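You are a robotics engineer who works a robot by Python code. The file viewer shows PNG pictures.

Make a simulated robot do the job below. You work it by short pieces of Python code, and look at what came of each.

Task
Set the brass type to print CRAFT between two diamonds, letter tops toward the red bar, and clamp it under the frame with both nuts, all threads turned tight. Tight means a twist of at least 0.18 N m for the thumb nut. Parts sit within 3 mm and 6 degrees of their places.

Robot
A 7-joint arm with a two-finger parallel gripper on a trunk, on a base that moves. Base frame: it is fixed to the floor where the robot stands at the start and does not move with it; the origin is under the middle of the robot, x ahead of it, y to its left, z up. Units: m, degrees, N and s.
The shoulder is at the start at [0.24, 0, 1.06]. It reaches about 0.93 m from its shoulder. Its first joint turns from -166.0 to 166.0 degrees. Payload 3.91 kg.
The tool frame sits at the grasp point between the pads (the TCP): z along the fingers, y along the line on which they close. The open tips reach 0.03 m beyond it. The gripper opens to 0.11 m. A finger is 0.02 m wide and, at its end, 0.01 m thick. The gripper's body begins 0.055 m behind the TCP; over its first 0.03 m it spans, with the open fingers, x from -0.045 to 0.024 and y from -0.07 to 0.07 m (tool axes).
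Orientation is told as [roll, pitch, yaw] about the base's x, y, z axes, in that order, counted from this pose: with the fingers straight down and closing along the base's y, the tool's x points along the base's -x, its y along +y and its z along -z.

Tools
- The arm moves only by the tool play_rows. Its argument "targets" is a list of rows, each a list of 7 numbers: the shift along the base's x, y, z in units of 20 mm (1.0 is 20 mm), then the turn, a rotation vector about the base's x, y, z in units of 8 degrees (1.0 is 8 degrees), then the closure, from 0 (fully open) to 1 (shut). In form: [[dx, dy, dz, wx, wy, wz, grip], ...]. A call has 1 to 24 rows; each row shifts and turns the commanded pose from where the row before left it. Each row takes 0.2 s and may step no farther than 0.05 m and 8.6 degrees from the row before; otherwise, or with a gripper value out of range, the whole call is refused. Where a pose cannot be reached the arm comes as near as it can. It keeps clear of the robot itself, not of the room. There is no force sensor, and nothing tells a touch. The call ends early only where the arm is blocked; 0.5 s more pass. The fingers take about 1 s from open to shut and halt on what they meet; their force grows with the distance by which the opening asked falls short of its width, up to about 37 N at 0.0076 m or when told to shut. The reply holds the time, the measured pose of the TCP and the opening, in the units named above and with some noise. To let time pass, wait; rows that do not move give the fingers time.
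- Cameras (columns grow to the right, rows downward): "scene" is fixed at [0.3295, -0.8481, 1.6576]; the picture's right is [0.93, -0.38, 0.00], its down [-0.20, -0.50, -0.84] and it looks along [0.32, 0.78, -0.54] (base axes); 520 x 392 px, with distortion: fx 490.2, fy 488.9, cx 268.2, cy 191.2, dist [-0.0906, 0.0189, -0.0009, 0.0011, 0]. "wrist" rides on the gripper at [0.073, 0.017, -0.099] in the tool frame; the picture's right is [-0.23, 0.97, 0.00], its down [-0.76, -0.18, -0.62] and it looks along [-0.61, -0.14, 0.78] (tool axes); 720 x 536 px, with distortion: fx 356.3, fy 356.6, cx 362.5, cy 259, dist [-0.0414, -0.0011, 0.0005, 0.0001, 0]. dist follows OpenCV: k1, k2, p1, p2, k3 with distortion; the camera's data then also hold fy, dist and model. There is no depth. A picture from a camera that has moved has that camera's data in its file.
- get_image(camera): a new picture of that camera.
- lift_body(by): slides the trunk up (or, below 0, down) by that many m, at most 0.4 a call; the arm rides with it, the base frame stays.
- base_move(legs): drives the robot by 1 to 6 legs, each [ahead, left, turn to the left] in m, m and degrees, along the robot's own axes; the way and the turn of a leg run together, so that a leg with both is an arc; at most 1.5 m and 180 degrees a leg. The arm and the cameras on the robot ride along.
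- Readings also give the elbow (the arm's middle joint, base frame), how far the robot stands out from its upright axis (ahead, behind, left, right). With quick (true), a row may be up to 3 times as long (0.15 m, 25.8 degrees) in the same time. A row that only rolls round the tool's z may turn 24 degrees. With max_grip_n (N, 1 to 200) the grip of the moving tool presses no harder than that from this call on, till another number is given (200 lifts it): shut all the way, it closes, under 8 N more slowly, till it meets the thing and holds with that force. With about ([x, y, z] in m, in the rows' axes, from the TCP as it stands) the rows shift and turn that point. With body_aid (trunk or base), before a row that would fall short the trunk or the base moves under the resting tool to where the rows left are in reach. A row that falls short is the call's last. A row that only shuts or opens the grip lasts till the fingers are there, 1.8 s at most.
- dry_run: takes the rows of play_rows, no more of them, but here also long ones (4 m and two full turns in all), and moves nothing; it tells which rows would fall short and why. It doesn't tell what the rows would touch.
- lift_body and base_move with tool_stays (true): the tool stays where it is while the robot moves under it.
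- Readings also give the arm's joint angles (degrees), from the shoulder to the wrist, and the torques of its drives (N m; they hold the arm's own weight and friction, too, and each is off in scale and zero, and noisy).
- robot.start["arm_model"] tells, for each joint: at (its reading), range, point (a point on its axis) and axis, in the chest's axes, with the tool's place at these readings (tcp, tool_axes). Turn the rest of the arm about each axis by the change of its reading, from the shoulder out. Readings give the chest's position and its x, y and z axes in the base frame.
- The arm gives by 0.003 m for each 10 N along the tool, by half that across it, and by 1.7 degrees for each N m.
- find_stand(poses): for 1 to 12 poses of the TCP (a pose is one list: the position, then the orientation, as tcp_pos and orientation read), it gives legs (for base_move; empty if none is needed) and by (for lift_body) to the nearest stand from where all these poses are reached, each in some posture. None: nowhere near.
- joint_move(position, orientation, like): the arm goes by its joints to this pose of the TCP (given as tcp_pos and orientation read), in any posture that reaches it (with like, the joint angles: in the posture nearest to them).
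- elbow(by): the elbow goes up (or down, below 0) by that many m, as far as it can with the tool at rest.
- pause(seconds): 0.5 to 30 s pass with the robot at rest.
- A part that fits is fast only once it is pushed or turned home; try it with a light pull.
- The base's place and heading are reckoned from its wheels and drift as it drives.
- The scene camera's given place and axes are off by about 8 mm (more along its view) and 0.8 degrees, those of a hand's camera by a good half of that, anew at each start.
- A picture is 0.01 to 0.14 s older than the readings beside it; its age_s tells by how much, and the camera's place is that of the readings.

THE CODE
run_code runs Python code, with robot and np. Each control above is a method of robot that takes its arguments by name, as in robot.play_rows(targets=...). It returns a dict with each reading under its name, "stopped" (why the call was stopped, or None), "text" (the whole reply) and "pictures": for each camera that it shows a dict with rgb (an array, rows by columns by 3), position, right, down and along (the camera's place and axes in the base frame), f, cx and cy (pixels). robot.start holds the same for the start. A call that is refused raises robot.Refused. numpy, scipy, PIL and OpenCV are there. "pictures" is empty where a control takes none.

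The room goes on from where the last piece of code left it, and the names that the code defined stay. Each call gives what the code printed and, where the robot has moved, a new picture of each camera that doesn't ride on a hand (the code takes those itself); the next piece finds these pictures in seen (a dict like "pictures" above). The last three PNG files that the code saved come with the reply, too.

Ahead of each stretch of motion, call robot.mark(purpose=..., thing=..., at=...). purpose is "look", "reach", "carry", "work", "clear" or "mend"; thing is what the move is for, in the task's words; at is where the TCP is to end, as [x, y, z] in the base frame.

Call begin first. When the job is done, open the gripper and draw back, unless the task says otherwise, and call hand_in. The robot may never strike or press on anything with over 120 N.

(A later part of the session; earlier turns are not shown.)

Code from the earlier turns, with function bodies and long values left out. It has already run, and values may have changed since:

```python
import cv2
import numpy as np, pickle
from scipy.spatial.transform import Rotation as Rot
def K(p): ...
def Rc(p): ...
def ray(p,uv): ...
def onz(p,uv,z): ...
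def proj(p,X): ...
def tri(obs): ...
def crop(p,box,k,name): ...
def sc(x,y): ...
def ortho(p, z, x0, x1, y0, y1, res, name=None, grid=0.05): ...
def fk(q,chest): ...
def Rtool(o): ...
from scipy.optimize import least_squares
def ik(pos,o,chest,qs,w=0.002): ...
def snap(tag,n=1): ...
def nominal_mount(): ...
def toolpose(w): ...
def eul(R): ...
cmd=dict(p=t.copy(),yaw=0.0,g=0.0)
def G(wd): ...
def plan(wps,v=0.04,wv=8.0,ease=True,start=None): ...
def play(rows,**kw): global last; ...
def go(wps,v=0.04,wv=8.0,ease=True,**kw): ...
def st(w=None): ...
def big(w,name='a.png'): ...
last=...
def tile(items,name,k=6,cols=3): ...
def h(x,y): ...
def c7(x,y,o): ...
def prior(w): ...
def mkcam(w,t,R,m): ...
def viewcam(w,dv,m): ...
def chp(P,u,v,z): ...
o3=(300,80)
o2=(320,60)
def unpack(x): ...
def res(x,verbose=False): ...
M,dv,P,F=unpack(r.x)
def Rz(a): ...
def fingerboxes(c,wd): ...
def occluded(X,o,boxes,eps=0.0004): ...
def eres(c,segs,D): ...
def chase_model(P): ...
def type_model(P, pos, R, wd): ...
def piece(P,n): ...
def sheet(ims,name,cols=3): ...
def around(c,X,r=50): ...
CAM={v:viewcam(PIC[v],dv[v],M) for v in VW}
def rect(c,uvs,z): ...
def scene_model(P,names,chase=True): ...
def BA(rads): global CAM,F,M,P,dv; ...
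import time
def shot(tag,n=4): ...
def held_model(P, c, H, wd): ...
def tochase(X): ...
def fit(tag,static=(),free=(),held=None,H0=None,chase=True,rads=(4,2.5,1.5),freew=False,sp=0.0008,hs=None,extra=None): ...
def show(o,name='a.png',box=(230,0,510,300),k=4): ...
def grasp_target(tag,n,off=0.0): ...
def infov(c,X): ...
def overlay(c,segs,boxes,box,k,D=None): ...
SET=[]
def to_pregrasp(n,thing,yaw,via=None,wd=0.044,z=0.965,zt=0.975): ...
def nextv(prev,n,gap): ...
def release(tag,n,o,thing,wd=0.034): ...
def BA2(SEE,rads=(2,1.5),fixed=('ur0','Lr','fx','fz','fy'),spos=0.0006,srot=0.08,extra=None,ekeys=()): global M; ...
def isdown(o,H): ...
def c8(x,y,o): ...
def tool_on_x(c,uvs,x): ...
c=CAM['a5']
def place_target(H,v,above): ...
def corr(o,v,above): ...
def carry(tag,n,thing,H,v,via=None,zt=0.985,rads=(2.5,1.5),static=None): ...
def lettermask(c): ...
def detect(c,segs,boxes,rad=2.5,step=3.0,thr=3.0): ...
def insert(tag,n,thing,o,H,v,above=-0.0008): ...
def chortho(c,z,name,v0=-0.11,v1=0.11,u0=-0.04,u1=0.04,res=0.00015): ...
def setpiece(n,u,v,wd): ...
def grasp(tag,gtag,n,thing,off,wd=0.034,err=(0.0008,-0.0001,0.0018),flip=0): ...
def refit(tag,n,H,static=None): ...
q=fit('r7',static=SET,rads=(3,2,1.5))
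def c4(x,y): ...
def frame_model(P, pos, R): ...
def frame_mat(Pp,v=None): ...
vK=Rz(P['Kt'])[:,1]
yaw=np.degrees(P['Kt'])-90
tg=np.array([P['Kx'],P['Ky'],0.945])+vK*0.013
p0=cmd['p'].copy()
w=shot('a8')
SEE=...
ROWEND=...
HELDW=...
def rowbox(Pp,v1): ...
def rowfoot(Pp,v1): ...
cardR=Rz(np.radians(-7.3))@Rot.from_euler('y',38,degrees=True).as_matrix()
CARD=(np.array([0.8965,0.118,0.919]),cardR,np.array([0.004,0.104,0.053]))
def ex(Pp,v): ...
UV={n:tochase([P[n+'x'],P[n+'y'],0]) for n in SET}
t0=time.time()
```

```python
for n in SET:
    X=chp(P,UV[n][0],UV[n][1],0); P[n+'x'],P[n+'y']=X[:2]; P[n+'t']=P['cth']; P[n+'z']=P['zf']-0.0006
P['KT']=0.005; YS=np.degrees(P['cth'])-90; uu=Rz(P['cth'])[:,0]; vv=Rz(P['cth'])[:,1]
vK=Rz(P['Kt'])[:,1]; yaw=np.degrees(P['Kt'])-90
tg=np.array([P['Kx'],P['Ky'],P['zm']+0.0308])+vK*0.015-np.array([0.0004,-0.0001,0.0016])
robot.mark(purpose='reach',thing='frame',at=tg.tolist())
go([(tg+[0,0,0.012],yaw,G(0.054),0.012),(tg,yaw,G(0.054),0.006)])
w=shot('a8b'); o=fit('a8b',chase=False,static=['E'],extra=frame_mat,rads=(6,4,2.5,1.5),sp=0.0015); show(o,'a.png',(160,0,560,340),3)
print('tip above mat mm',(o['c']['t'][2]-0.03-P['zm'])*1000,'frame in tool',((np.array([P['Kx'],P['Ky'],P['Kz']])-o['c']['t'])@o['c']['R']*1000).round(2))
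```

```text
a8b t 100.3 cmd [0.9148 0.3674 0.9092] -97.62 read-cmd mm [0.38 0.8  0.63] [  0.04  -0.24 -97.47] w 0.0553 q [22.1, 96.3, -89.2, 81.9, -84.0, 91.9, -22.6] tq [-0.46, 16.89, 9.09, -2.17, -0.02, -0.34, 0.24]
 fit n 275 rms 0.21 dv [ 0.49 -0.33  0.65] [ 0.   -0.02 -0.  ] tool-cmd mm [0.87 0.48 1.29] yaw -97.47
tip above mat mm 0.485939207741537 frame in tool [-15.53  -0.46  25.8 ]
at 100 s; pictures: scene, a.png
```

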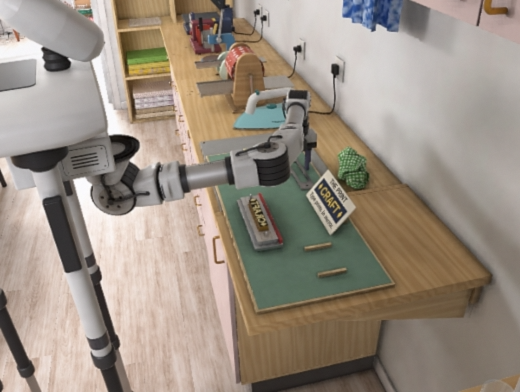

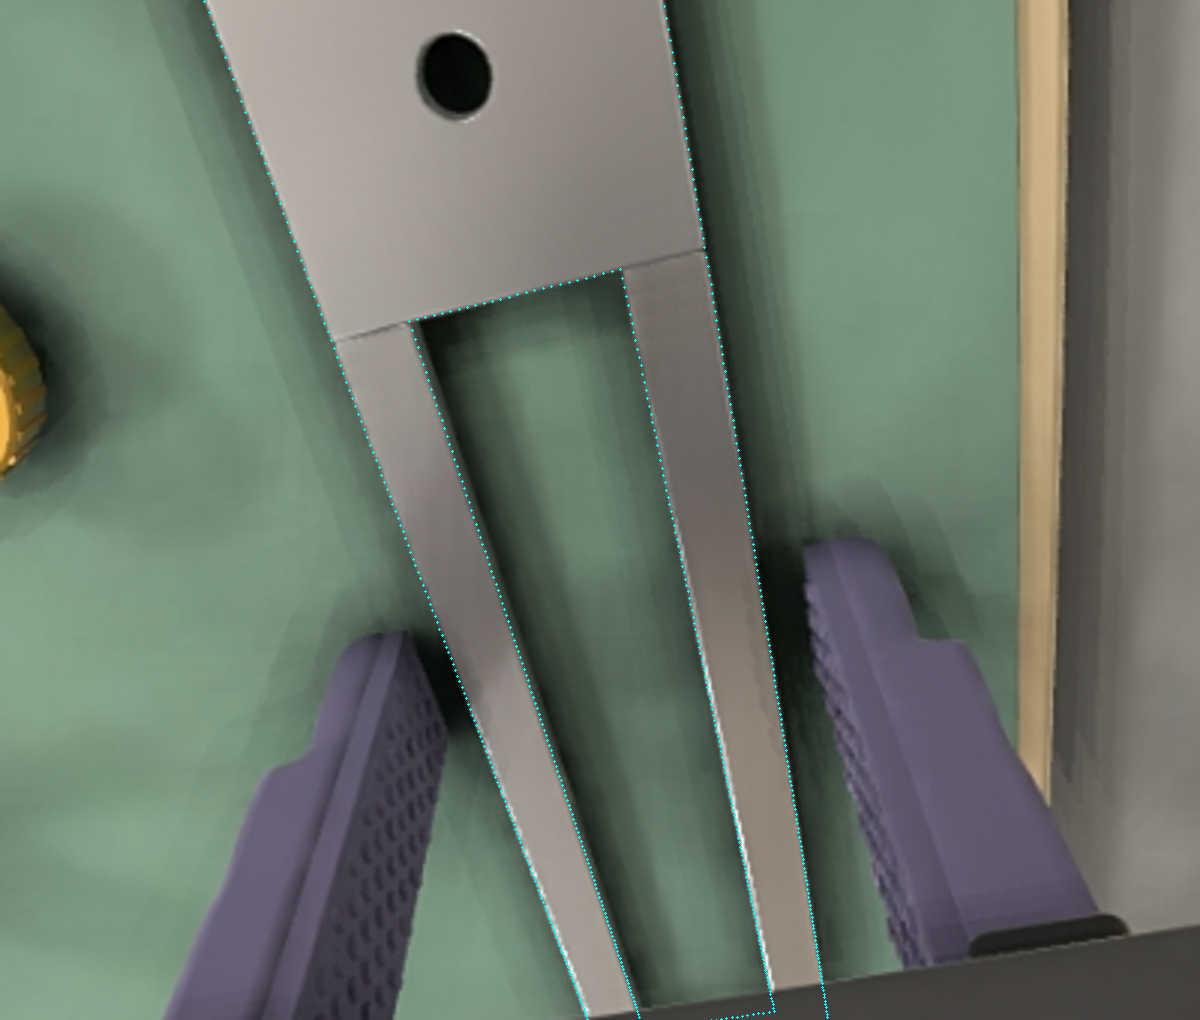

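```python
robot.mark(purpose='reach',thing='frame',at=cmd['p'].tolist())
play([[0,0,0,0,0,0,1.0]],max_grip_n=30)
Rl=np.array([[0,1,0],[1,0,0],[0,0,-1.]])
def held_frame(c,K):
    return c['t']+c['R']@K[:3], c['R']@Rot.from_rotvec(K[3:]).as_matrix()@Rl
def fit_frame_in_hand(tag,K0,rads=(4,2.5,1.5),sg=(0.002,0.001,0.001,0.01,0.02,0.01)):
    c=CAM[tag]; K=np.array(K0,float)
    for rad in rads:
        S,B=frame_model(P,*held_frame(c,K)); D=detect(c,S,B,rad=rad)
        r=least_squares(lambda k:np.r_[eres(c,frame_model(P,*held_frame(c,k))[0],D)/0.5,(k-K0)/sg],K,loss='soft_l1',x_scale=0.001); K=r.x
    print(' frame in hand',(K[:3]*1000).round(2),np.degrees(K[3:]).round(2),'n',len(D),'rms %.2f'%np.std(eres(c,frame_model(P,*held_frame(c,K))[0],D)))
    return K
w=shot('g8'); K=fit_frame_in_hand('g8',np.array([-0.0155,0,0.0258,0,0,0]))
if 0.041<last['gripper_width']<0.046:
    tg=cmd['p']+[-0.002,0,0.035]
    robot.mark(purpose='carry',thing='frame',at=tg.tolist())
    go([(tg,cmd['yaw'],1,0.012)])
    w=shot('l8'); K2=fit_frame_in_hand('l8',K)
    overlay(CAM['l8'],*frame_model(P,*held_frame(CAM['l8'],K2)),(160,0,560,340),3).save('a.png')
```

```text
g8 t 101.3 cmd [0.9148 0.3674 0.9092] -97.62 read-cmd mm [0.52 0.48 0.69] [  0.05  -0.23 -97.51] w 0.0437 q [22.2, 96.3, -89.2, 81.9, -84.0, 91.9, -22.6] tq [-0.15, 16.68, 7.98, -1.93, -0.04, -0.31, 0.19]
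 frame in hand [-15.56  -0.08  25.57] [-0.12 -0.14  0.19] n 182 rms 0.10
l8 t 102.5 cmd [0.9128 0.3674 0.9442] -97.62 read-cmd mm [ 1.   -0.1   1.04] [ -0.05  -0.17 -97.52] w 0.0439 q [22.2, 99.0, -87.0, 81.2, -81.6, 94.5, -22.9] tq [-0.39, 17.73, 9.64, -2.1, -0.11, -0.27, 0.26]
 frame in hand [-15.42  -0.12  25.19] [-0.39 -0.24  0.2 ] n 182 rms 0.24
at 103 s; pictures: scene, a.png
```

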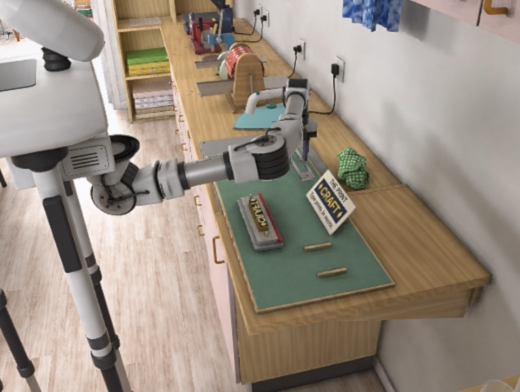

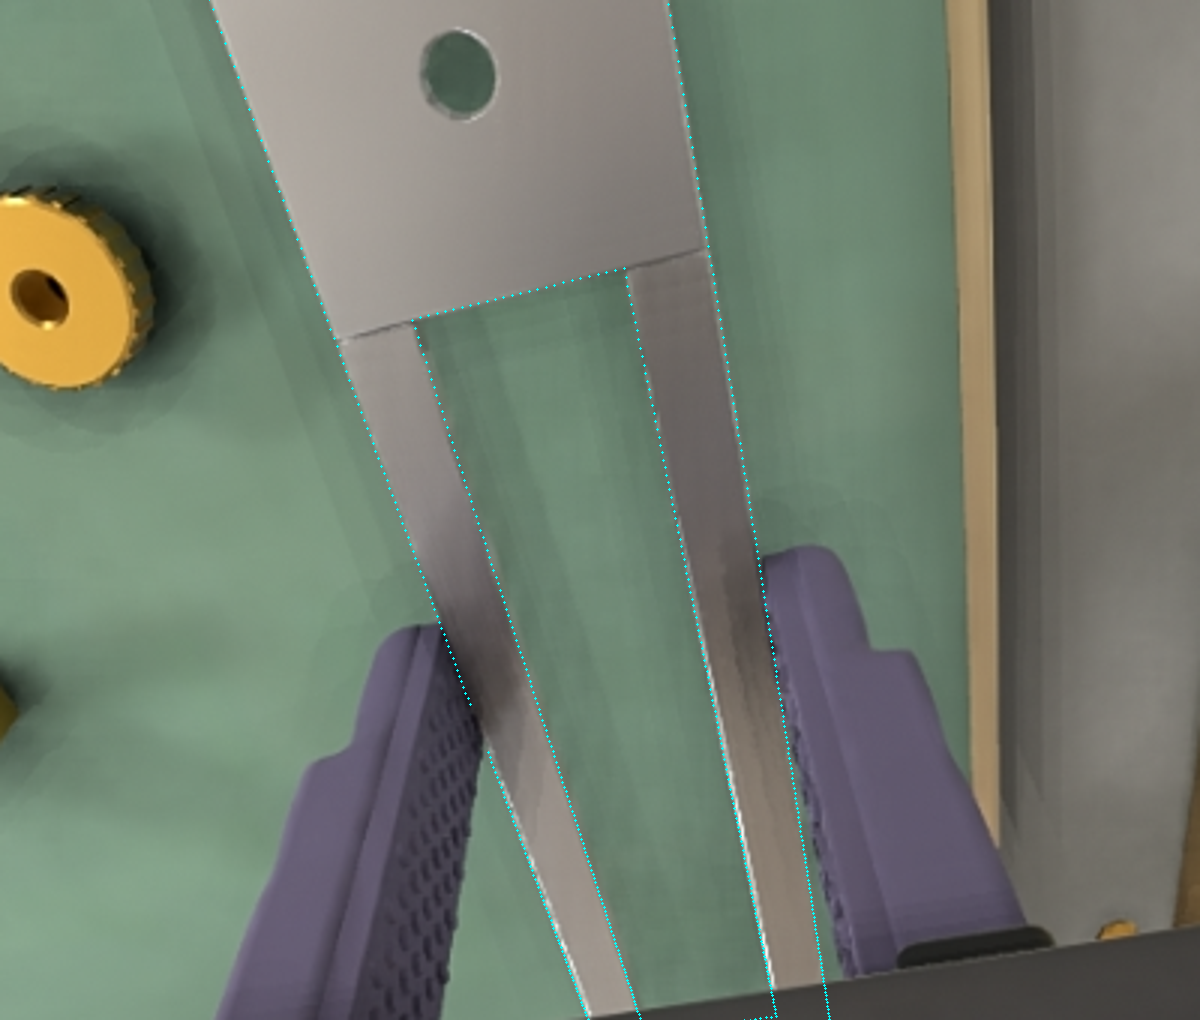

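```python
K=0.5*(K+K2)
E0=np.array([0.0007,0.0,0.0024])
yaw=YS+np.degrees(K[5]); R=Rtool([0,0,yaw])
tg=chp(P,0,0,0.9260+P['KT'])-R@K[:3]-E0; print(tg,yaw)
robot.mark(purpose='carry',thing='frame',at=tg.tolist())
go([([0.885,0.362,0.965],yaw,1,0.025),([0.82,0.335,0.972],yaw,1,0.03),(np.r_[tg[:2]+[0.006,0.010],0.972],yaw,1,0.035),(tg+[0,0,0.006],yaw,1,0.012),(tg,yaw,1,0.006)])
def frame_view(tag,K0):
    w=shot(tag); K=fit_frame_in_hand(tag,K0,rads=(2.5,1.5),sg=(0.0005,0.0003,0.0003,0.003,0.005,0.003))
    def occ(Pp):
        B=frame_model(Pp,*held_frame(CAM[tag],K))[1]; B=[(c,R,hs+[0.0012,0.001,0.0005]) for c,R,hs in B]
        return [],B+[rowbox(Pp,0.064),rowfoot(Pp,0.064)]
    o=fit(tag,rads=(5,3,1.5),extra=occ)
    pos,R=held_frame(o['c'],K); Rc_=Rz(-P['cth'])@R
    print(' frame centre uv mm',(tochase(pos)[:2]*1000).round(2),'bottom z %.4f'%(pos[2]-P['KT']),'rel th %.2f'%np.degrees(np.arctan2(Rc_[1,0],Rc_[0,0])),'lean',np.degrees(Rc_[:2,2]).round(2))
    o['K']=K;o['pos']=pos;o['th']=np.arctan2(R[1,0],R[0,0]); s,b=frame_model(P,pos,R); o['S']=o['S']+s; o['B']=chase_model(P)[1]+b+[rowbox(P,0.064)]
    return o
o=frame_view('h8',K); show(o,'a.png',(200,0,520,340),4)
```

```text
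[0.6985 0.16   0.954 ] -97.39653008076695
h8 t 105.5 cmd [0.6985 0.16   0.954 ] -97.4 read-cmd mm [-0.64 -0.23  2.94] [ -0.01  -0.1  -97.43] w 0.0439 q [70.7, 98.8, -75.2, 132.6, -73.5, 94.8, -18.8] tq [-0.47, 12.44, 8.17, -4.71, -0.08, -0.26, 0.21]
 frame in hand [-15.42  -0.15  25.  ] [-0.22  0.09  0.2 ] n 182 rms 0.19
 fit n 80 rms 0.22 dv [-0.09  0.01 -1.22] [-0.  0. -0.] tool-cmd mm [-0.73 -0.21  1.72] yaw -97.43
 frame centre uv mm [-1.46 -0.38] bottom z 0.9257 rel th -0.04 lean [-0.21  0.02]
at 105 s; pictures: scene, a.png
```

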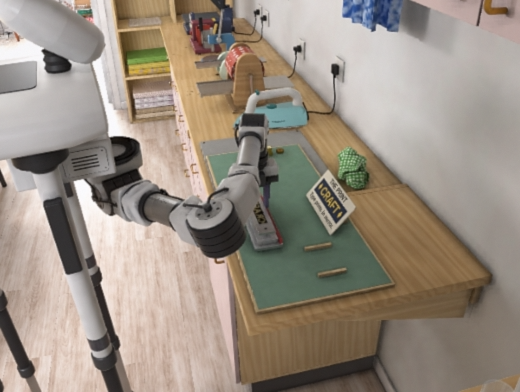

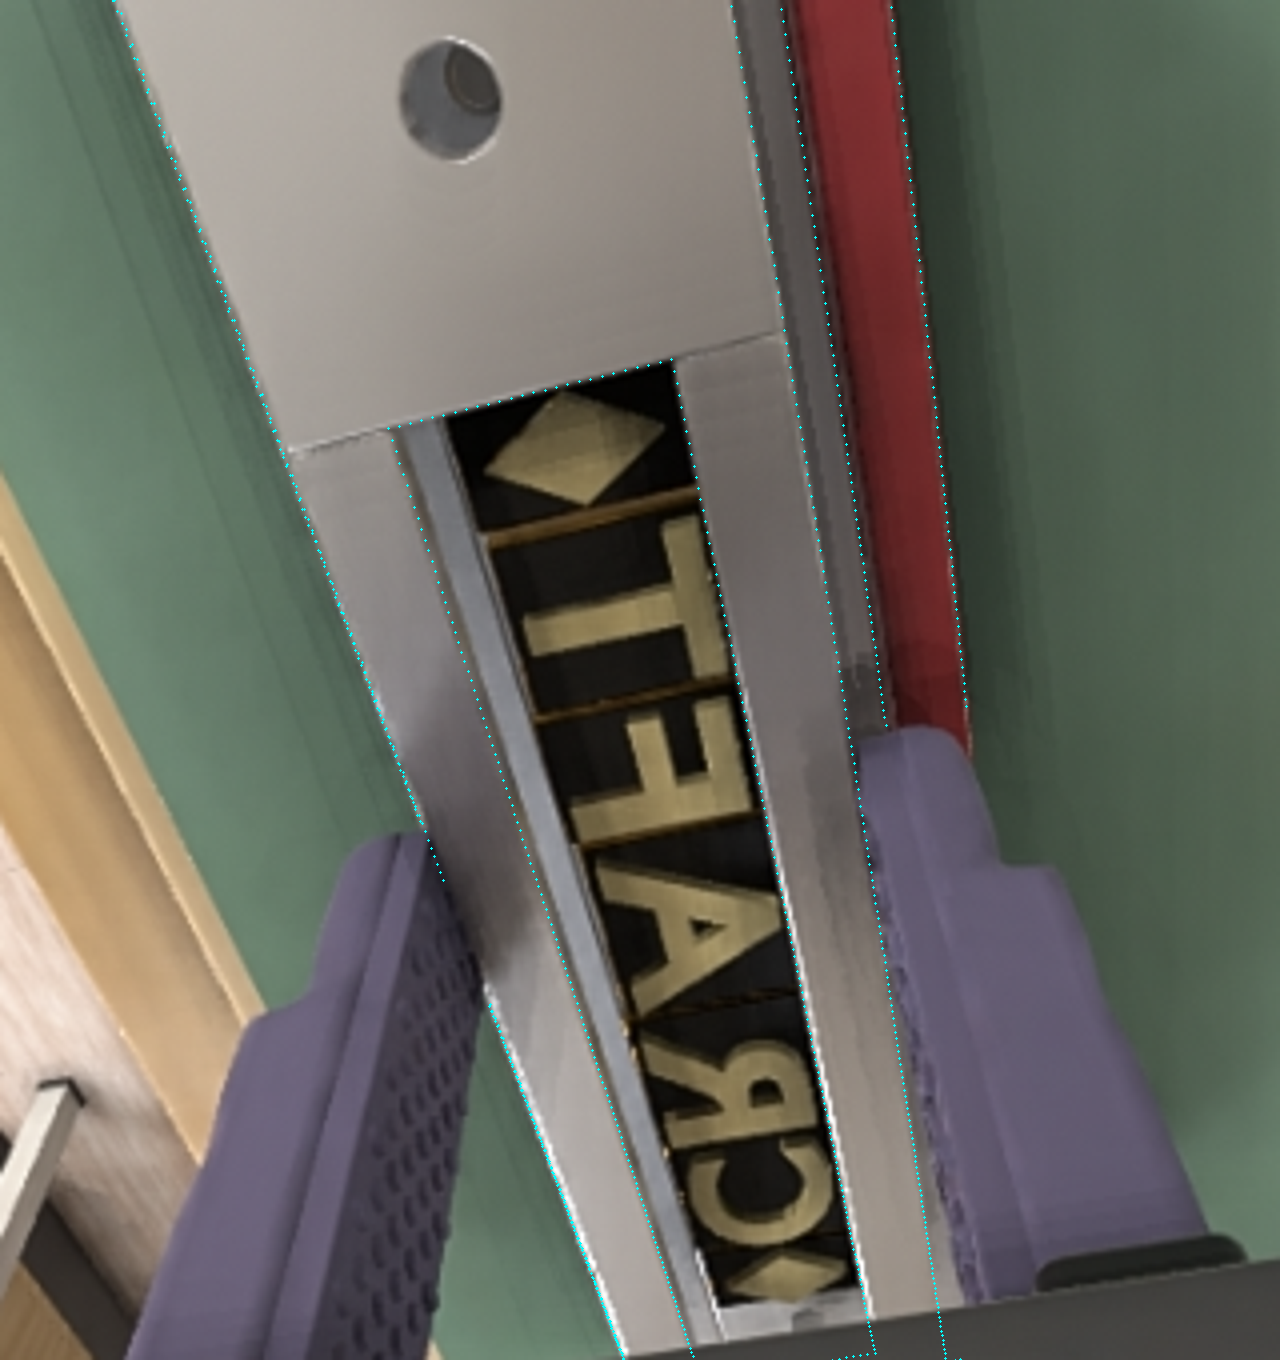

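```python
for v in('p6','h6'): fit(v,rads=(2,1.5),extra=lambda Pp:([],[rowbox(Pp,0.051),rowfoot(Pp,0.051)]))
X,e=tri([(CAM['p7'],c4(478,699)),(CAM['h7'],c4(484,636)),(CAM['h6'],c4(453,443)),(CAM['p6'],c4(420,485)),(CAM['h6c'],c4(441,441)),(CAM['w2'],c7(570,697,o2))]); print('studL',X,tochase(X),e)
STL=X
fit('g1',rads=(3,2,1.5))
X,e=tri([(CAM['g1'],(300+918/4-0.5,132/4-0.5)),(CAM['w3'],c7(558,783,o3)),(CAM['w5'],h(941,37)),(CAM['a4'],h(1258,234))]); print('studR',X,tochase(X),e)
c=o['c']
def c4b(x,y): return np.array([200+x/4-0.5,y/4-0.5])
print('hole',tochase(onz(c,c4b(451,99),o['pos'][2])[0])*1000,'stud',tochase(onz(c,c4b(472,80),STL[2])[0])*1000)
print('hole dia',np.linalg.norm(np.diff(onz(c,[c4b(399,99),c4b(503,97)],o['pos'][2]),axis=0)))
chortho(c,P['zf']-0.0006+P['ht'],'b.png',-0.075,0.095,-0.02,0.02,0.00012)
```

```text
fit n 280 rms 0.21 dv [-0.34  0.01 -0.35] [-0.02  0.01  0.06] tool-cmd mm [0.17 1.89 2.67] yaw -97.26
 fit n 279 rms 0.16 dv [-0.28  0.23 -0.26] [-0.    0.01  0.03] tool-cmd mm [-0.4   0.97  3.15] yaw -97.26
Traceback (most recent call last):
  File "code51", line 3, in <module>
    X,e=tri([(CAM['p7'],c4(478,699)),(CAM['h7'],c4(484,636)),(CAM['h6'],c4(453,443)),(CAM['p6'],c4(420,485)),(CAM['h6c'],c4(441,441)),(CAM['w2'],c7(570,697,o2))]); print('studL',X,tochase(X),e)
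        ~~~^^^^^^^^^^^^^^^^^^^^^^^^^^^^^^^^^^^^^^^^^^^^^^^^^^^^^^^^^^^^^^^^^^^^^^^^^^^^^^^^^^^^^^^^^^^^^^^^^^^^^^^^^^^^^^^^^^^^^^^^^^^^^^^^^^^^^^^^^^^^^^^^^^^^^^^
  File "code2", line 25, in tri
    d=ray(p,uv)[0];M=np.eye(3)-np.outer(d,d);A+=M;b+=M@np.array(p['position'])
      ~~~^^^^^^
  File "code2", line 8, in ray
    n=cv2.undistortPointsIter(uv,K(p),np.array(p['dist'],float),None,None,(3,50,1e-10)).reshape(-1,2)
                                 ~^^^
TypeError: 'numpy.ndarray' object is not callable
at 105 s; pictures: none, as the robot has not moved
```

```python
def ray(p,uv):
    uv=np.array(uv,float).reshape(-1,1,2)
    Km=np.array([[p['f'],0,p['cx']],[0,p['fy'],p['cy']],[0,0,1.]])
    n=cv2.undistortPointsIter(uv,Km,np.array(p['dist'],float),None,None,(3,50,1e-10)).reshape(-1,2)
    d=np.c_[n,np.ones(len(n))]@Rc(p)
    return d/np.linalg.norm(d,axis=1,keepdims=True)
X,e=tri([(CAM['p7'],c4(478,699)),(CAM['h7'],c4(484,636)),(CAM['h6'],c4(453,443)),(CAM['p6'],c4(420,485)),(CAM['h6c'],c4(441,441)),(CAM['w2'],c7(570,697,o2))]); print('studL',X,tochase(X),e)
STL=X
fit('g1',rads=(3,2,1.5))
X,e=tri([(CAM['g1'],(300+918/4-0.5,132/4-0.5)),(CAM['w3'],c7(558,783,o3)),(CAM['w5'],h(941,37)),(CAM['a4'],h(1258,234))]); print('studR',X,tochase(X),e)
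c=o['c']
def c4b(x,y): return np.array([200+x/4-0.5,y/4-0.5])
print('hole',tochase(onz(c,c4b(451,99),o['pos'][2])[0])*1000,'stud',tochase(onz(c,c4b(472,80),STL[2])[0])*1000)
print('hole dia',np.linalg.norm(np.diff(onz(c,[c4b(399,99),c4b(503,97)],o['pos'][2]),axis=0)))
chortho(c,P['zf']-0.0006+P['ht'],'b.png',-0.075,0.095,-0.02,0.02,0.00012)
```

```text
studL [0.7089 0.2324 0.9209] [0.0001 0.0885 0.9209] [array([0. , 0.5]), array([0.4, 0.1]), array([0.3, 0.2]), array([-0.7, -0.3]), array([ 0.2, -0.4]), array([-0. , -0.2])]
 fit n 191 rms 0.36 dv [-0.53 -1.   -0.02] [-0.01 -0.23  0.  ] tool-cmd mm [ 0.1  -0.86  1.49] yaw -68.80
studR [0.6862 0.0571 0.9177] [ 0.0007 -0.0883  0.9177] [array([-1. ,  2.2]), array([ 0.3, -1.5]), array([1. , 0.9]), array([0.8, 0.7])]
hole [ -1.2427  87.7629 930.7258] stud [ -0.5173  88.0908 920.8578]
hole dia 0.007892917392011525
at 105 s; pictures: b.png
```

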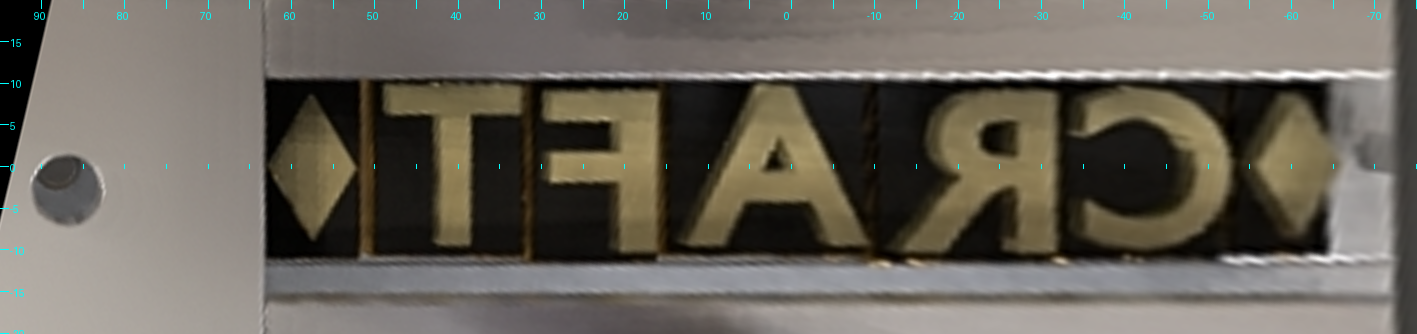

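```python
tg=cmd['p']+uu*0.0010+vv*0.0003+[0,0,-0.0040]
robot.mark(purpose='carry',thing='frame',at=tg.tolist())
go([(tg,cmd['yaw'],1,0.002)])
o=frame_view('h8b',o['K']); show(o,'a.png',(200,0,520,340),4)
chortho(o['c'],P['zf']-0.0006+P['ht'],'b.png',-0.075,0.095,-0.02,0.02,0.00012)
```

```text
h8b t 106.6 cmd [0.6996 0.1602 0.95  ] -97.4 read-cmd mm [-0.27  0.27  3.38] [ -0.01  -0.11 -97.46] w 0.0439 q [70.4, 98.6, -75.8, 132.5, -74.1, 94.5, -18.7] tq [-0.33, 12.33, 7.73, -3.89, -0.11, -0.38, 0.17]
 frame in hand [-15.54  -0.16  25.63] [-0.29 -0.09  0.21] n 182 rms 0.27
 fit n 120 rms 0.26 dv [-0.04  0.01 -1.46] [-0.   -0.   -0.01] tool-cmd mm [-0.31  0.28  1.92] yaw -97.46
 frame centre uv mm [-0.11  0.34] bottom z 0.9213 rel th -0.08 lean [-0.28  0.2 ]
at 107 s; pictures: scene, a.png, b.png
```

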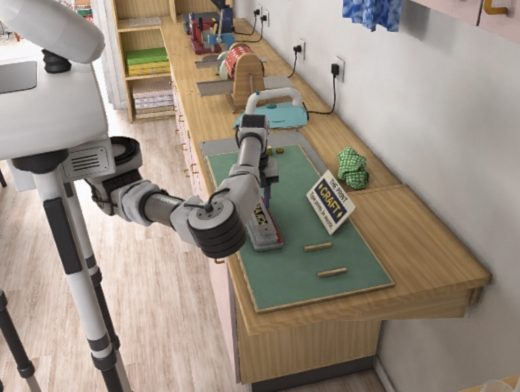

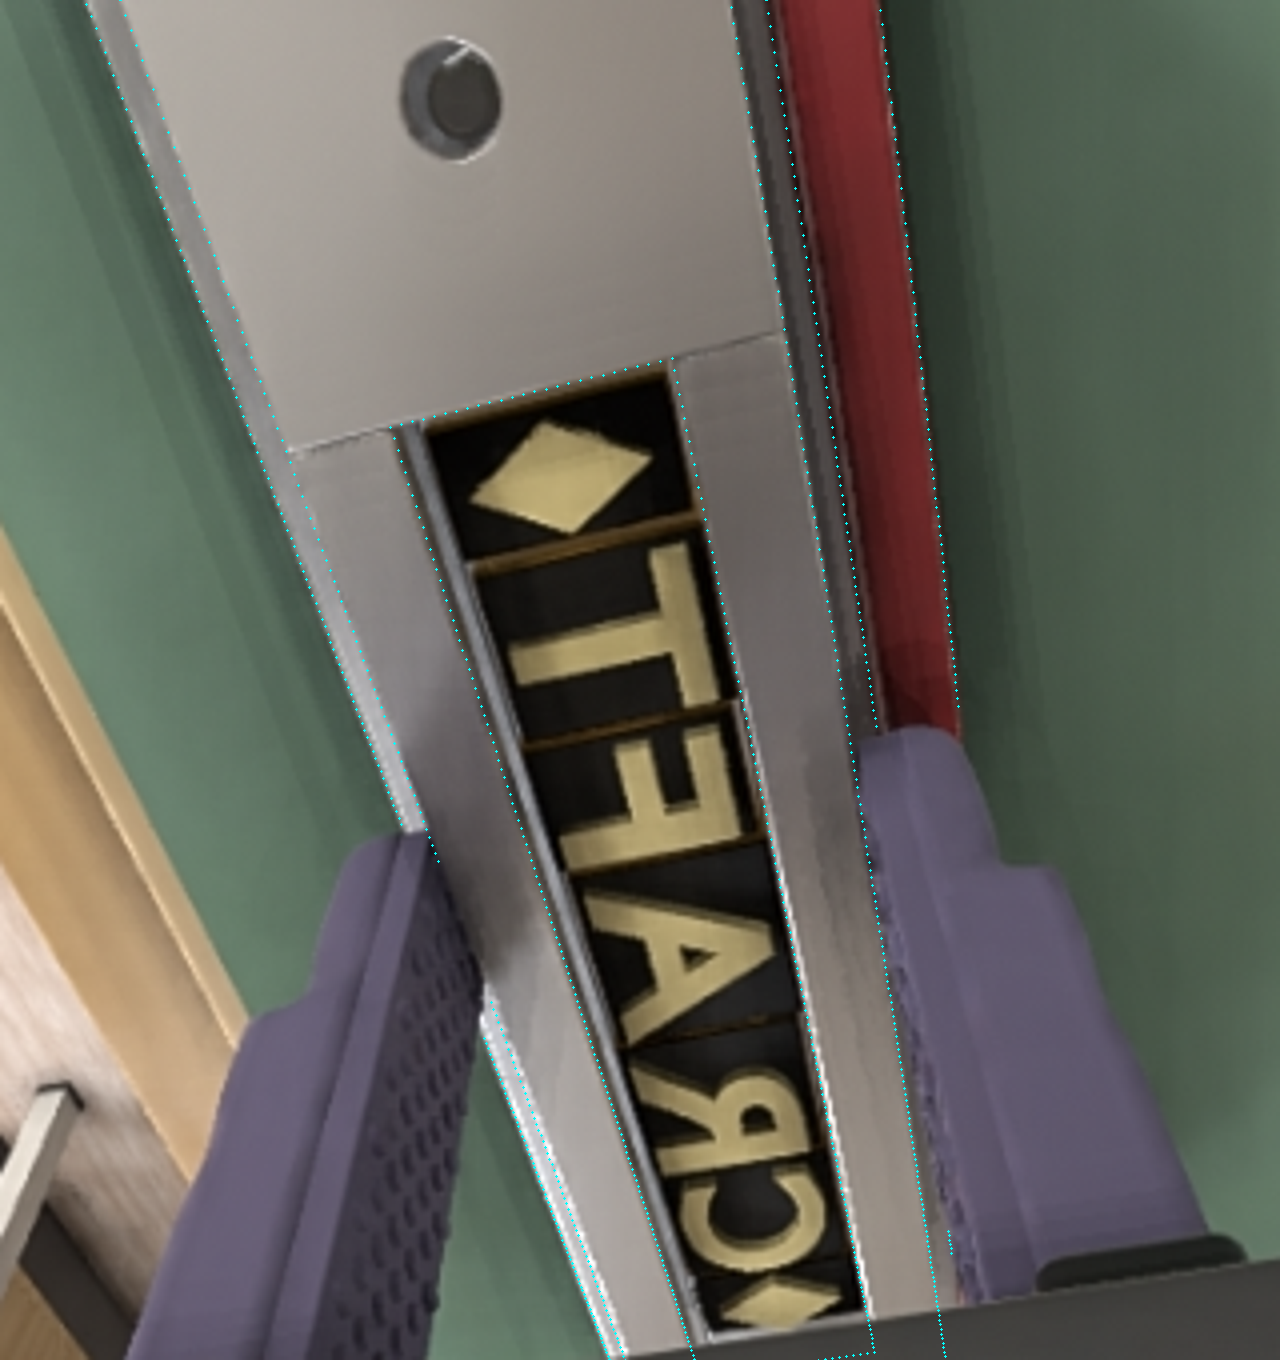

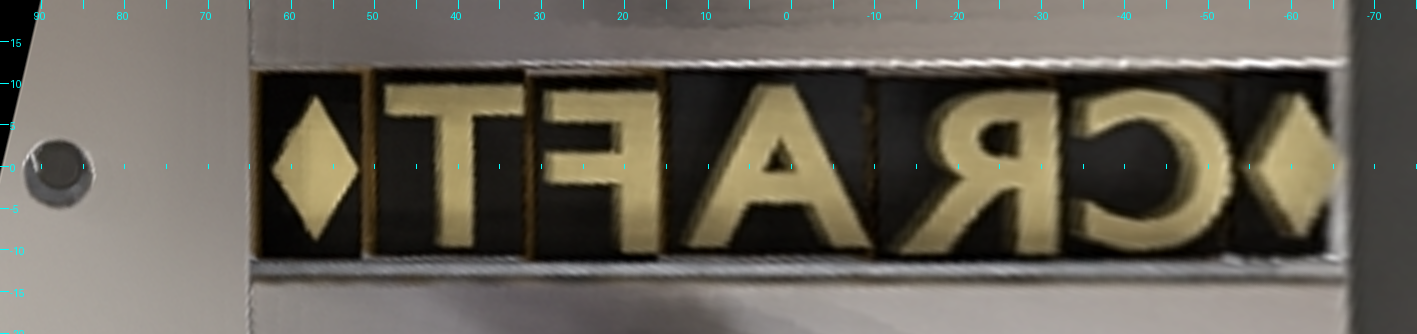

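```python
tg=cmd['p']-vv*0.0002+[0,0,-0.0160]
robot.mark(purpose='carry',thing='frame',at=tg.tolist())
go([(cmd['p']-vv*0.0002+[0,0,-0.004],cmd['yaw'],1,0.002),(tg,cmd['yaw'],1,0.0035)],ease=False)
o=frame_view('p8',o['K']); show(o,'a.png',(200,0,520,340),4)
```

```text
p8 t 108.1 cmd [0.6995 0.16   0.934 ] -97.4 read-cmd mm [0.88 0.95 3.19] [ -0.01  -0.1  -97.48] w 0.0439 q [70.3, 97.7, -78.2, 133.1, -76.4, 93.4, -18.5] tq [-0.34, 12.25, 7.74, -3.36, -0.1, -0.51, 0.19]
 frame in hand [-15.47  -0.12  25.64] [-0.29 -0.13  0.17] n 155 rms 0.23
 fit n 160 rms 0.22 dv [-0.33  0.04 -1.2 ] [-0.01 -0.01 -0.04] tool-cmd mm [0.55 0.99 1.99] yaw -97.52
 frame centre uv mm [0.67 1.04] bottom z 0.9054 rel th -0.10 lean [-0.29  0.24]
at 108 s; pictures: scene, a.png
```

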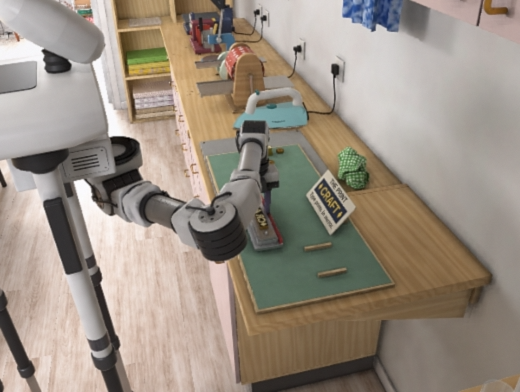

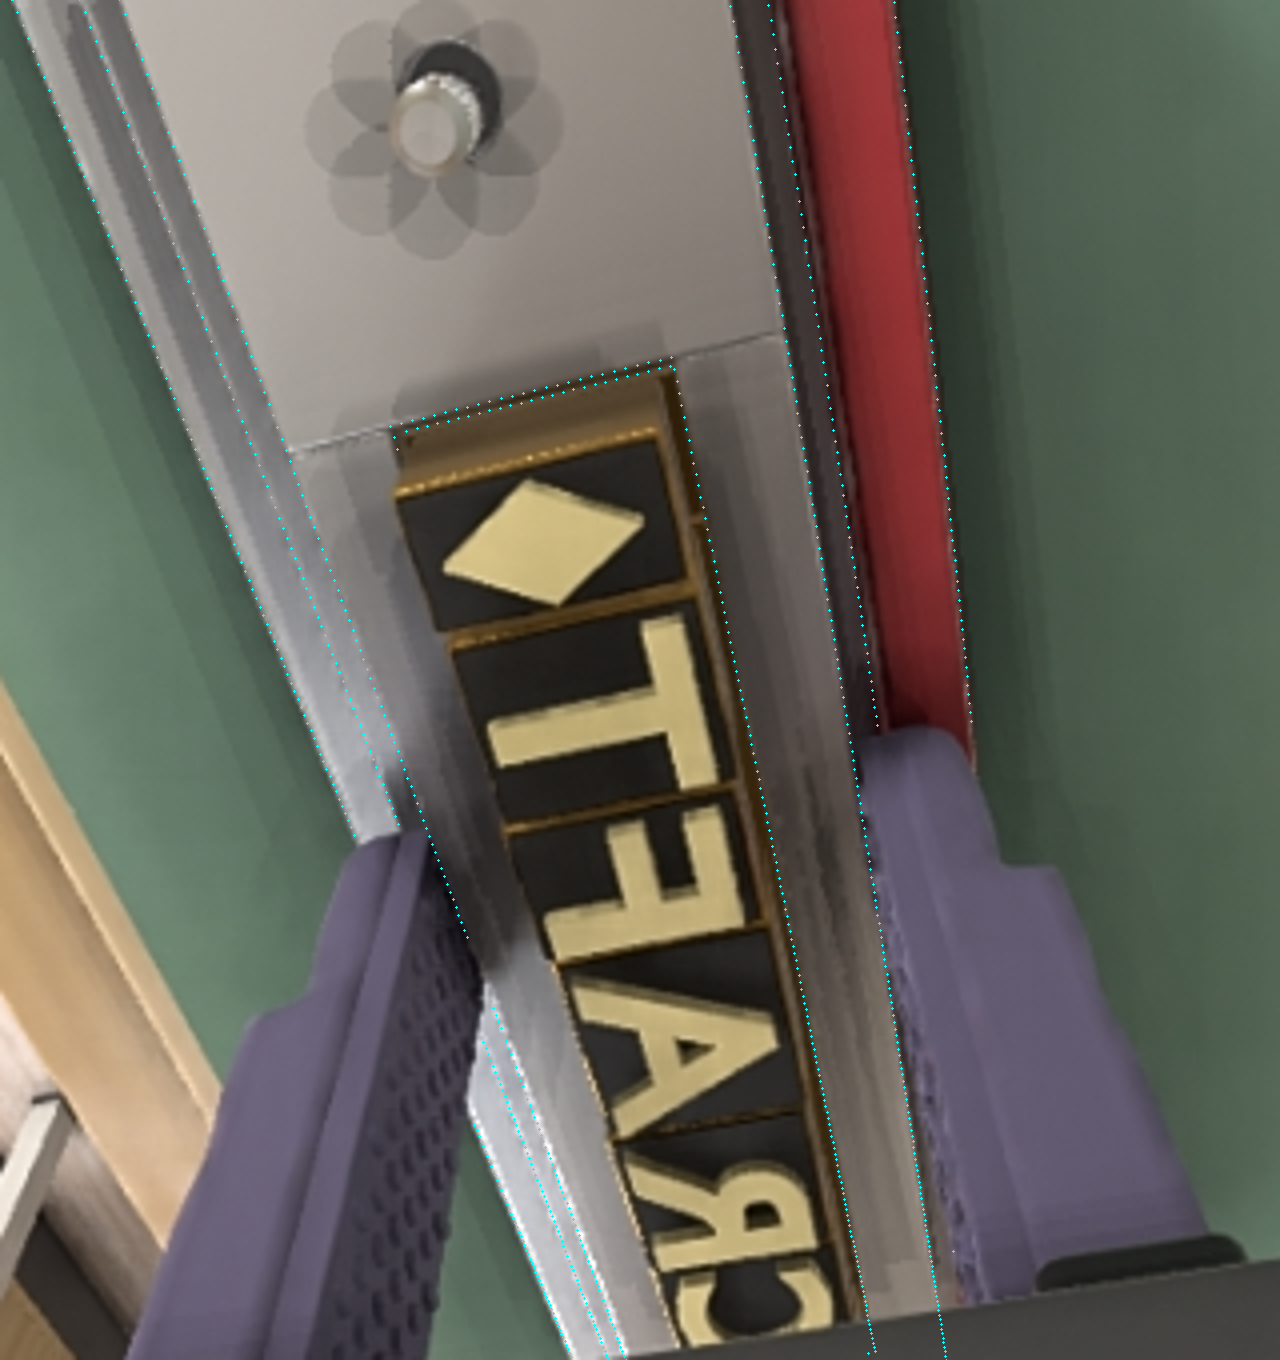

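```python
d=-vv*0.0006-uu*0.0004+[0,0,-0.0003]
robot.mark(purpose='clear',thing='frame',at=(cmd['p']+d).tolist())
play([[*(d/0.02),0,0,0,1.0],[0,0,0,0,0,0,G(0.054)]])
w=shot('r8')
P.update(Kx=P['cx'],Ky=P['cy'],Kt=P['cth'],Kz=0.9097)
fit('r8',rads=(3,1.5),extra=lambda Pp:([],[(c,R,hs+[0.0015,0.001,0.0005]) for c,R,hs in frame_mat(Pp)[1]]+[rowbox(Pp,0.064),rowfoot(Pp,0.064)]))
def fit_frame(tag):
    c=CAM[tag]; x=np.array([P['Kx'],P['Ky'],P['Kz'],P['Kt']]); mk=lambda x:frame_model(P,x[:3],Rz(x[3]))
    for rad in(4,2.5,1.5):
        S,B=mk(x); D=detect(c,S,B+[rowbox(P,0.064)],rad=rad)
        x=least_squares(lambda k:np.r_[eres(c,mk(k)[0],D)/0.5,(k-x)/0.003],x,loss='soft_l1',x_scale=0.001).x
    print('frame',tochase(x[:3])*1000,np.degrees(x[3]-P['cth']),len(D)); return x
x=fit_frame('r8'); P.update(Kx=x[0],Ky=x[1],Kz=x[2],Kt=x[3])
def nutmask(c):
    im=c['rgb'].astype(int); r,g,b=im[...,0],im[...,1],im[...,2]
    return ((r>150)&(r-b>85)&(r-g>25)).astype(np.uint8)
for tag in('a8','l8','a3'):
    c=CAM[tag]; m=nutmask(c); n,lab,stt,cen=cv2.connectedComponentsWithStats(m)
    u0=proj(c,[0.8536,0.4355,0.889])[0]; k=1+np.argmin([np.linalg.norm(cen[i]-u0)+(1e3 if stt[i,4]<200 else 0) for i in range(1,n)])
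    cs,_=cv2.findContours((lab==k).astype(np.uint8),cv2.RETR_CCOMP,cv2.CHAIN_APPROX_NONE)
    for z in(0.888,0.890):
        out=[]
        for cc in sorted(cs,key=len)[::-1][:2]:
            X=onz(c,cc[:,0,:],z)[:,:2]; s=np.linalg.lstsq(np.c_[2*X,np.ones(len(X))],(X**2).sum(1),rcond=None)[0]; out.append((s[:2].round(4),round(2000*np.sqrt(s[2]+s[0]**2+s[1]**2),1)))
        print(tag,z,out)
tile([(CAM['a8'],(120,45,220,140)),(CAM['g1'],(490,0,560,60)),(CAM['g4'],around(CAM['g4'],chp(P,0,-0.088,0.912),35)),(CAM['a3'],around(CAM['a3'],chp(P,0,0.088,0.912),25)),(CAM['g3'],around(CAM['g3'],chp(P,0,0.088,0.912),25)),(CAM['p7'],(325,140,375,190))],'a.png',k=6,cols=3)
```

```text
r8 t 109.0 cmd [0.6991 0.1595 0.9337] -97.4 read-cmd mm [0.12 0.89 3.56] [  0.08  -0.07 -97.41] w 0.0535 q [70.6, 97.6, -78.1, 133.4, -76.4, 93.4, -18.6] tq [-1.24, 11.79, 7.1, -4.08, -0.07, -0.26, 0.18]
 fit n 160 rms 0.20 dv [-0.46  0.05 -1.27] [ 0.   -0.   -0.05] tool-cmd mm [-0.34  0.94  2.28] yaw -97.45
frame [  0.0432   0.5171 908.016 ] 0.34222146887250315 143
a8 0.888 [(array([0.8514, 0.4351]), np.float64(25.7)), (array([0.8511, 0.4351]), np.float64(8.1))]
a8 0.89 [(array([0.8526, 0.4352]), np.float64(25.4)), (array([0.8522, 0.4352]), np.float64(8.0))]
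l8 0.888 [(array([0.8519, 0.435 ]), np.float64(25.4)), (array([0.8516, 0.4351]), np.float64(8.2))]
l8 0.89 [(array([0.853 , 0.4352]), np.float64(25.0)), (array([0.8528, 0.4352]), np.float64(8.1))]
a3 0.888 [(array([0.8526, 0.4371]), np.float64(25.6)), (array([0.8528, 0.4376]), np.float64(8.1))]
a3 0.89 [(array([0.8526, 0.4351]), np.float64(25.3)), (array([0.8528, 0.4356]), np.float64(8.0))]
at 109 s; pictures: scene, a.png
```

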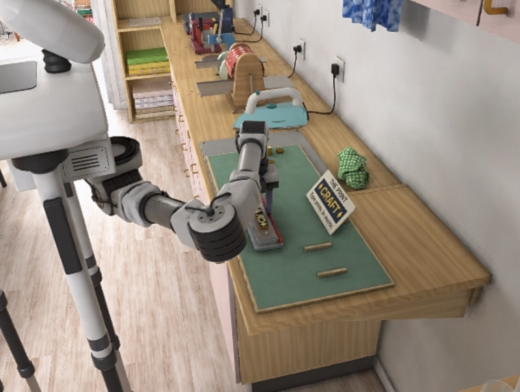

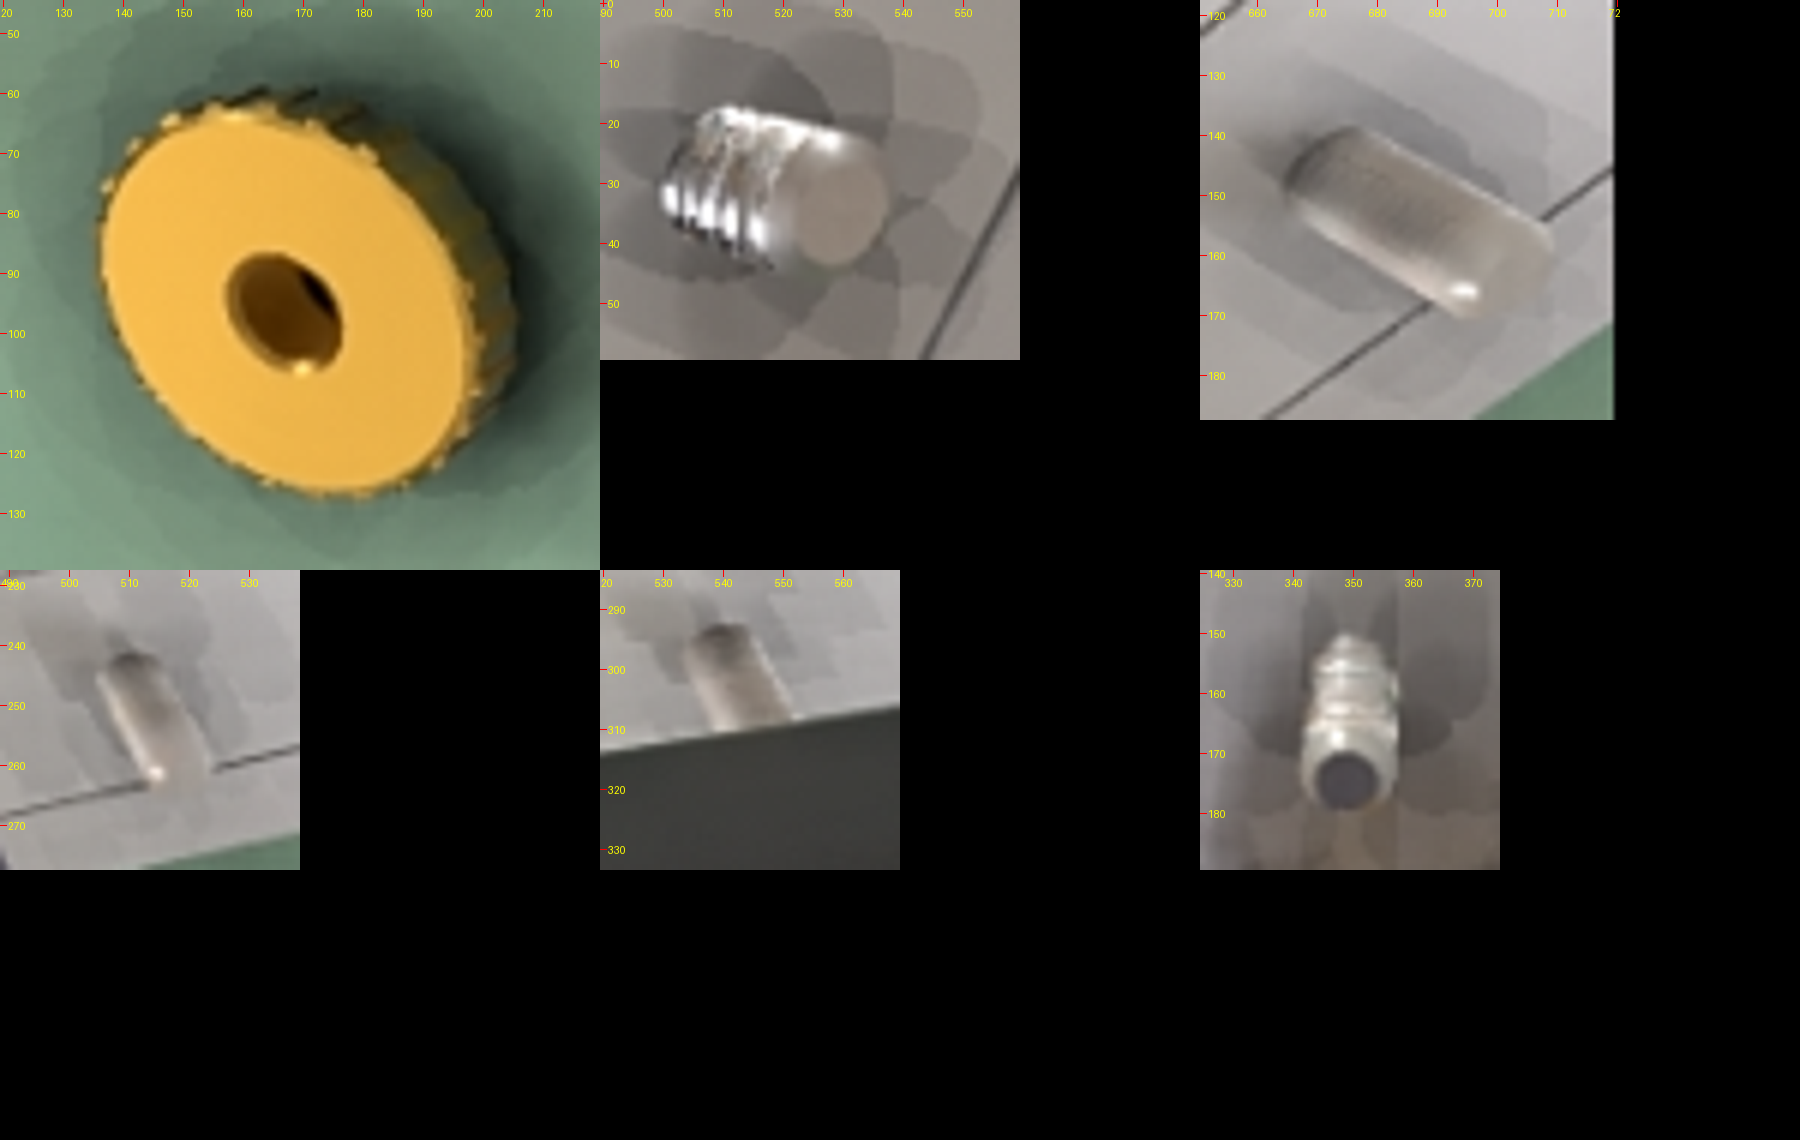

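```python
def nutfit(c,X0,z,verbose=True):
    m=nutmask(c); n,lab,stt,cen=cv2.connectedComponentsWithStats(m)
    u0=proj(c,[X0[0],X0[1],z])[0]; k=1+np.argmin([np.linalg.norm(cen[i]-u0)+(1e3 if stt[i,4]<300 else 0) for i in range(1,n)])
    cs,_=cv2.findContours((lab==k).astype(np.uint8),cv2.RETR_CCOMP,cv2.CHAIN_APPROX_NONE); out=[]
    for cc in sorted(cs,key=len)[::-1][:2]:
        X=onz(c,cc[:,0,:],z)[:,:2]; s=np.linalg.lstsq(np.c_[2*X,np.ones(len(X))],(X**2).sum(1),rcond=None)[0]; s[2]=np.sqrt(s[2]+s[0]**2+s[1]**2)
        s=least_squares(lambda s:(np.linalg.norm(X-s[:2],axis=1)-s[2])/0.0002,s,loss='cauchy',x_scale=0.001).x; out.append(s)
    if verbose: print(' nut',[(s[:2].round(4).tolist(),round(2000*s[2],1)) for s in out])
    return out
N1=np.array([0.8528,0.4352]); ZN=0.890
p0=cmd['p'].copy(); tg=np.r_[N1,0.940]; yaw=YS+42
robot.mark(purpose='reach',thing='first nut',at=tg.tolist())
go([(p0+[0,0,0.025],cmd['yaw'],cmd['g'],0.02),(p0+[0.008,0.016,0.04],cmd['yaw']+3,G(0.05),0.03),([0.84,0.41,0.968],yaw-3,G(0.04),0.04),(tg,yaw,G(0.04),0.025)])
w=shot('a9'); big(w,'a.png'); s=nutfit(CAM['a9'],N1,ZN)
```

```text
a9 t 111.9 cmd [0.8528 0.4352 0.94  ] -55.59 read-cmd mm [-0.69 -0.48  0.94] [ -0.13  -0.28 -55.45] w 0.0404 q [17.4, 99.3, -86.6, 89.0, -80.9, 93.8, -52.4] tq [-0.51, 15.63, 9.11, -2.53, -0.14, -0.5, 0.26]
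 nut [([0.9143, 0.5014], np.float64(25.2)), ([0.9145, 0.5012], np.float64(8.4))]
at 112 s; pictures: scene, a.png
```

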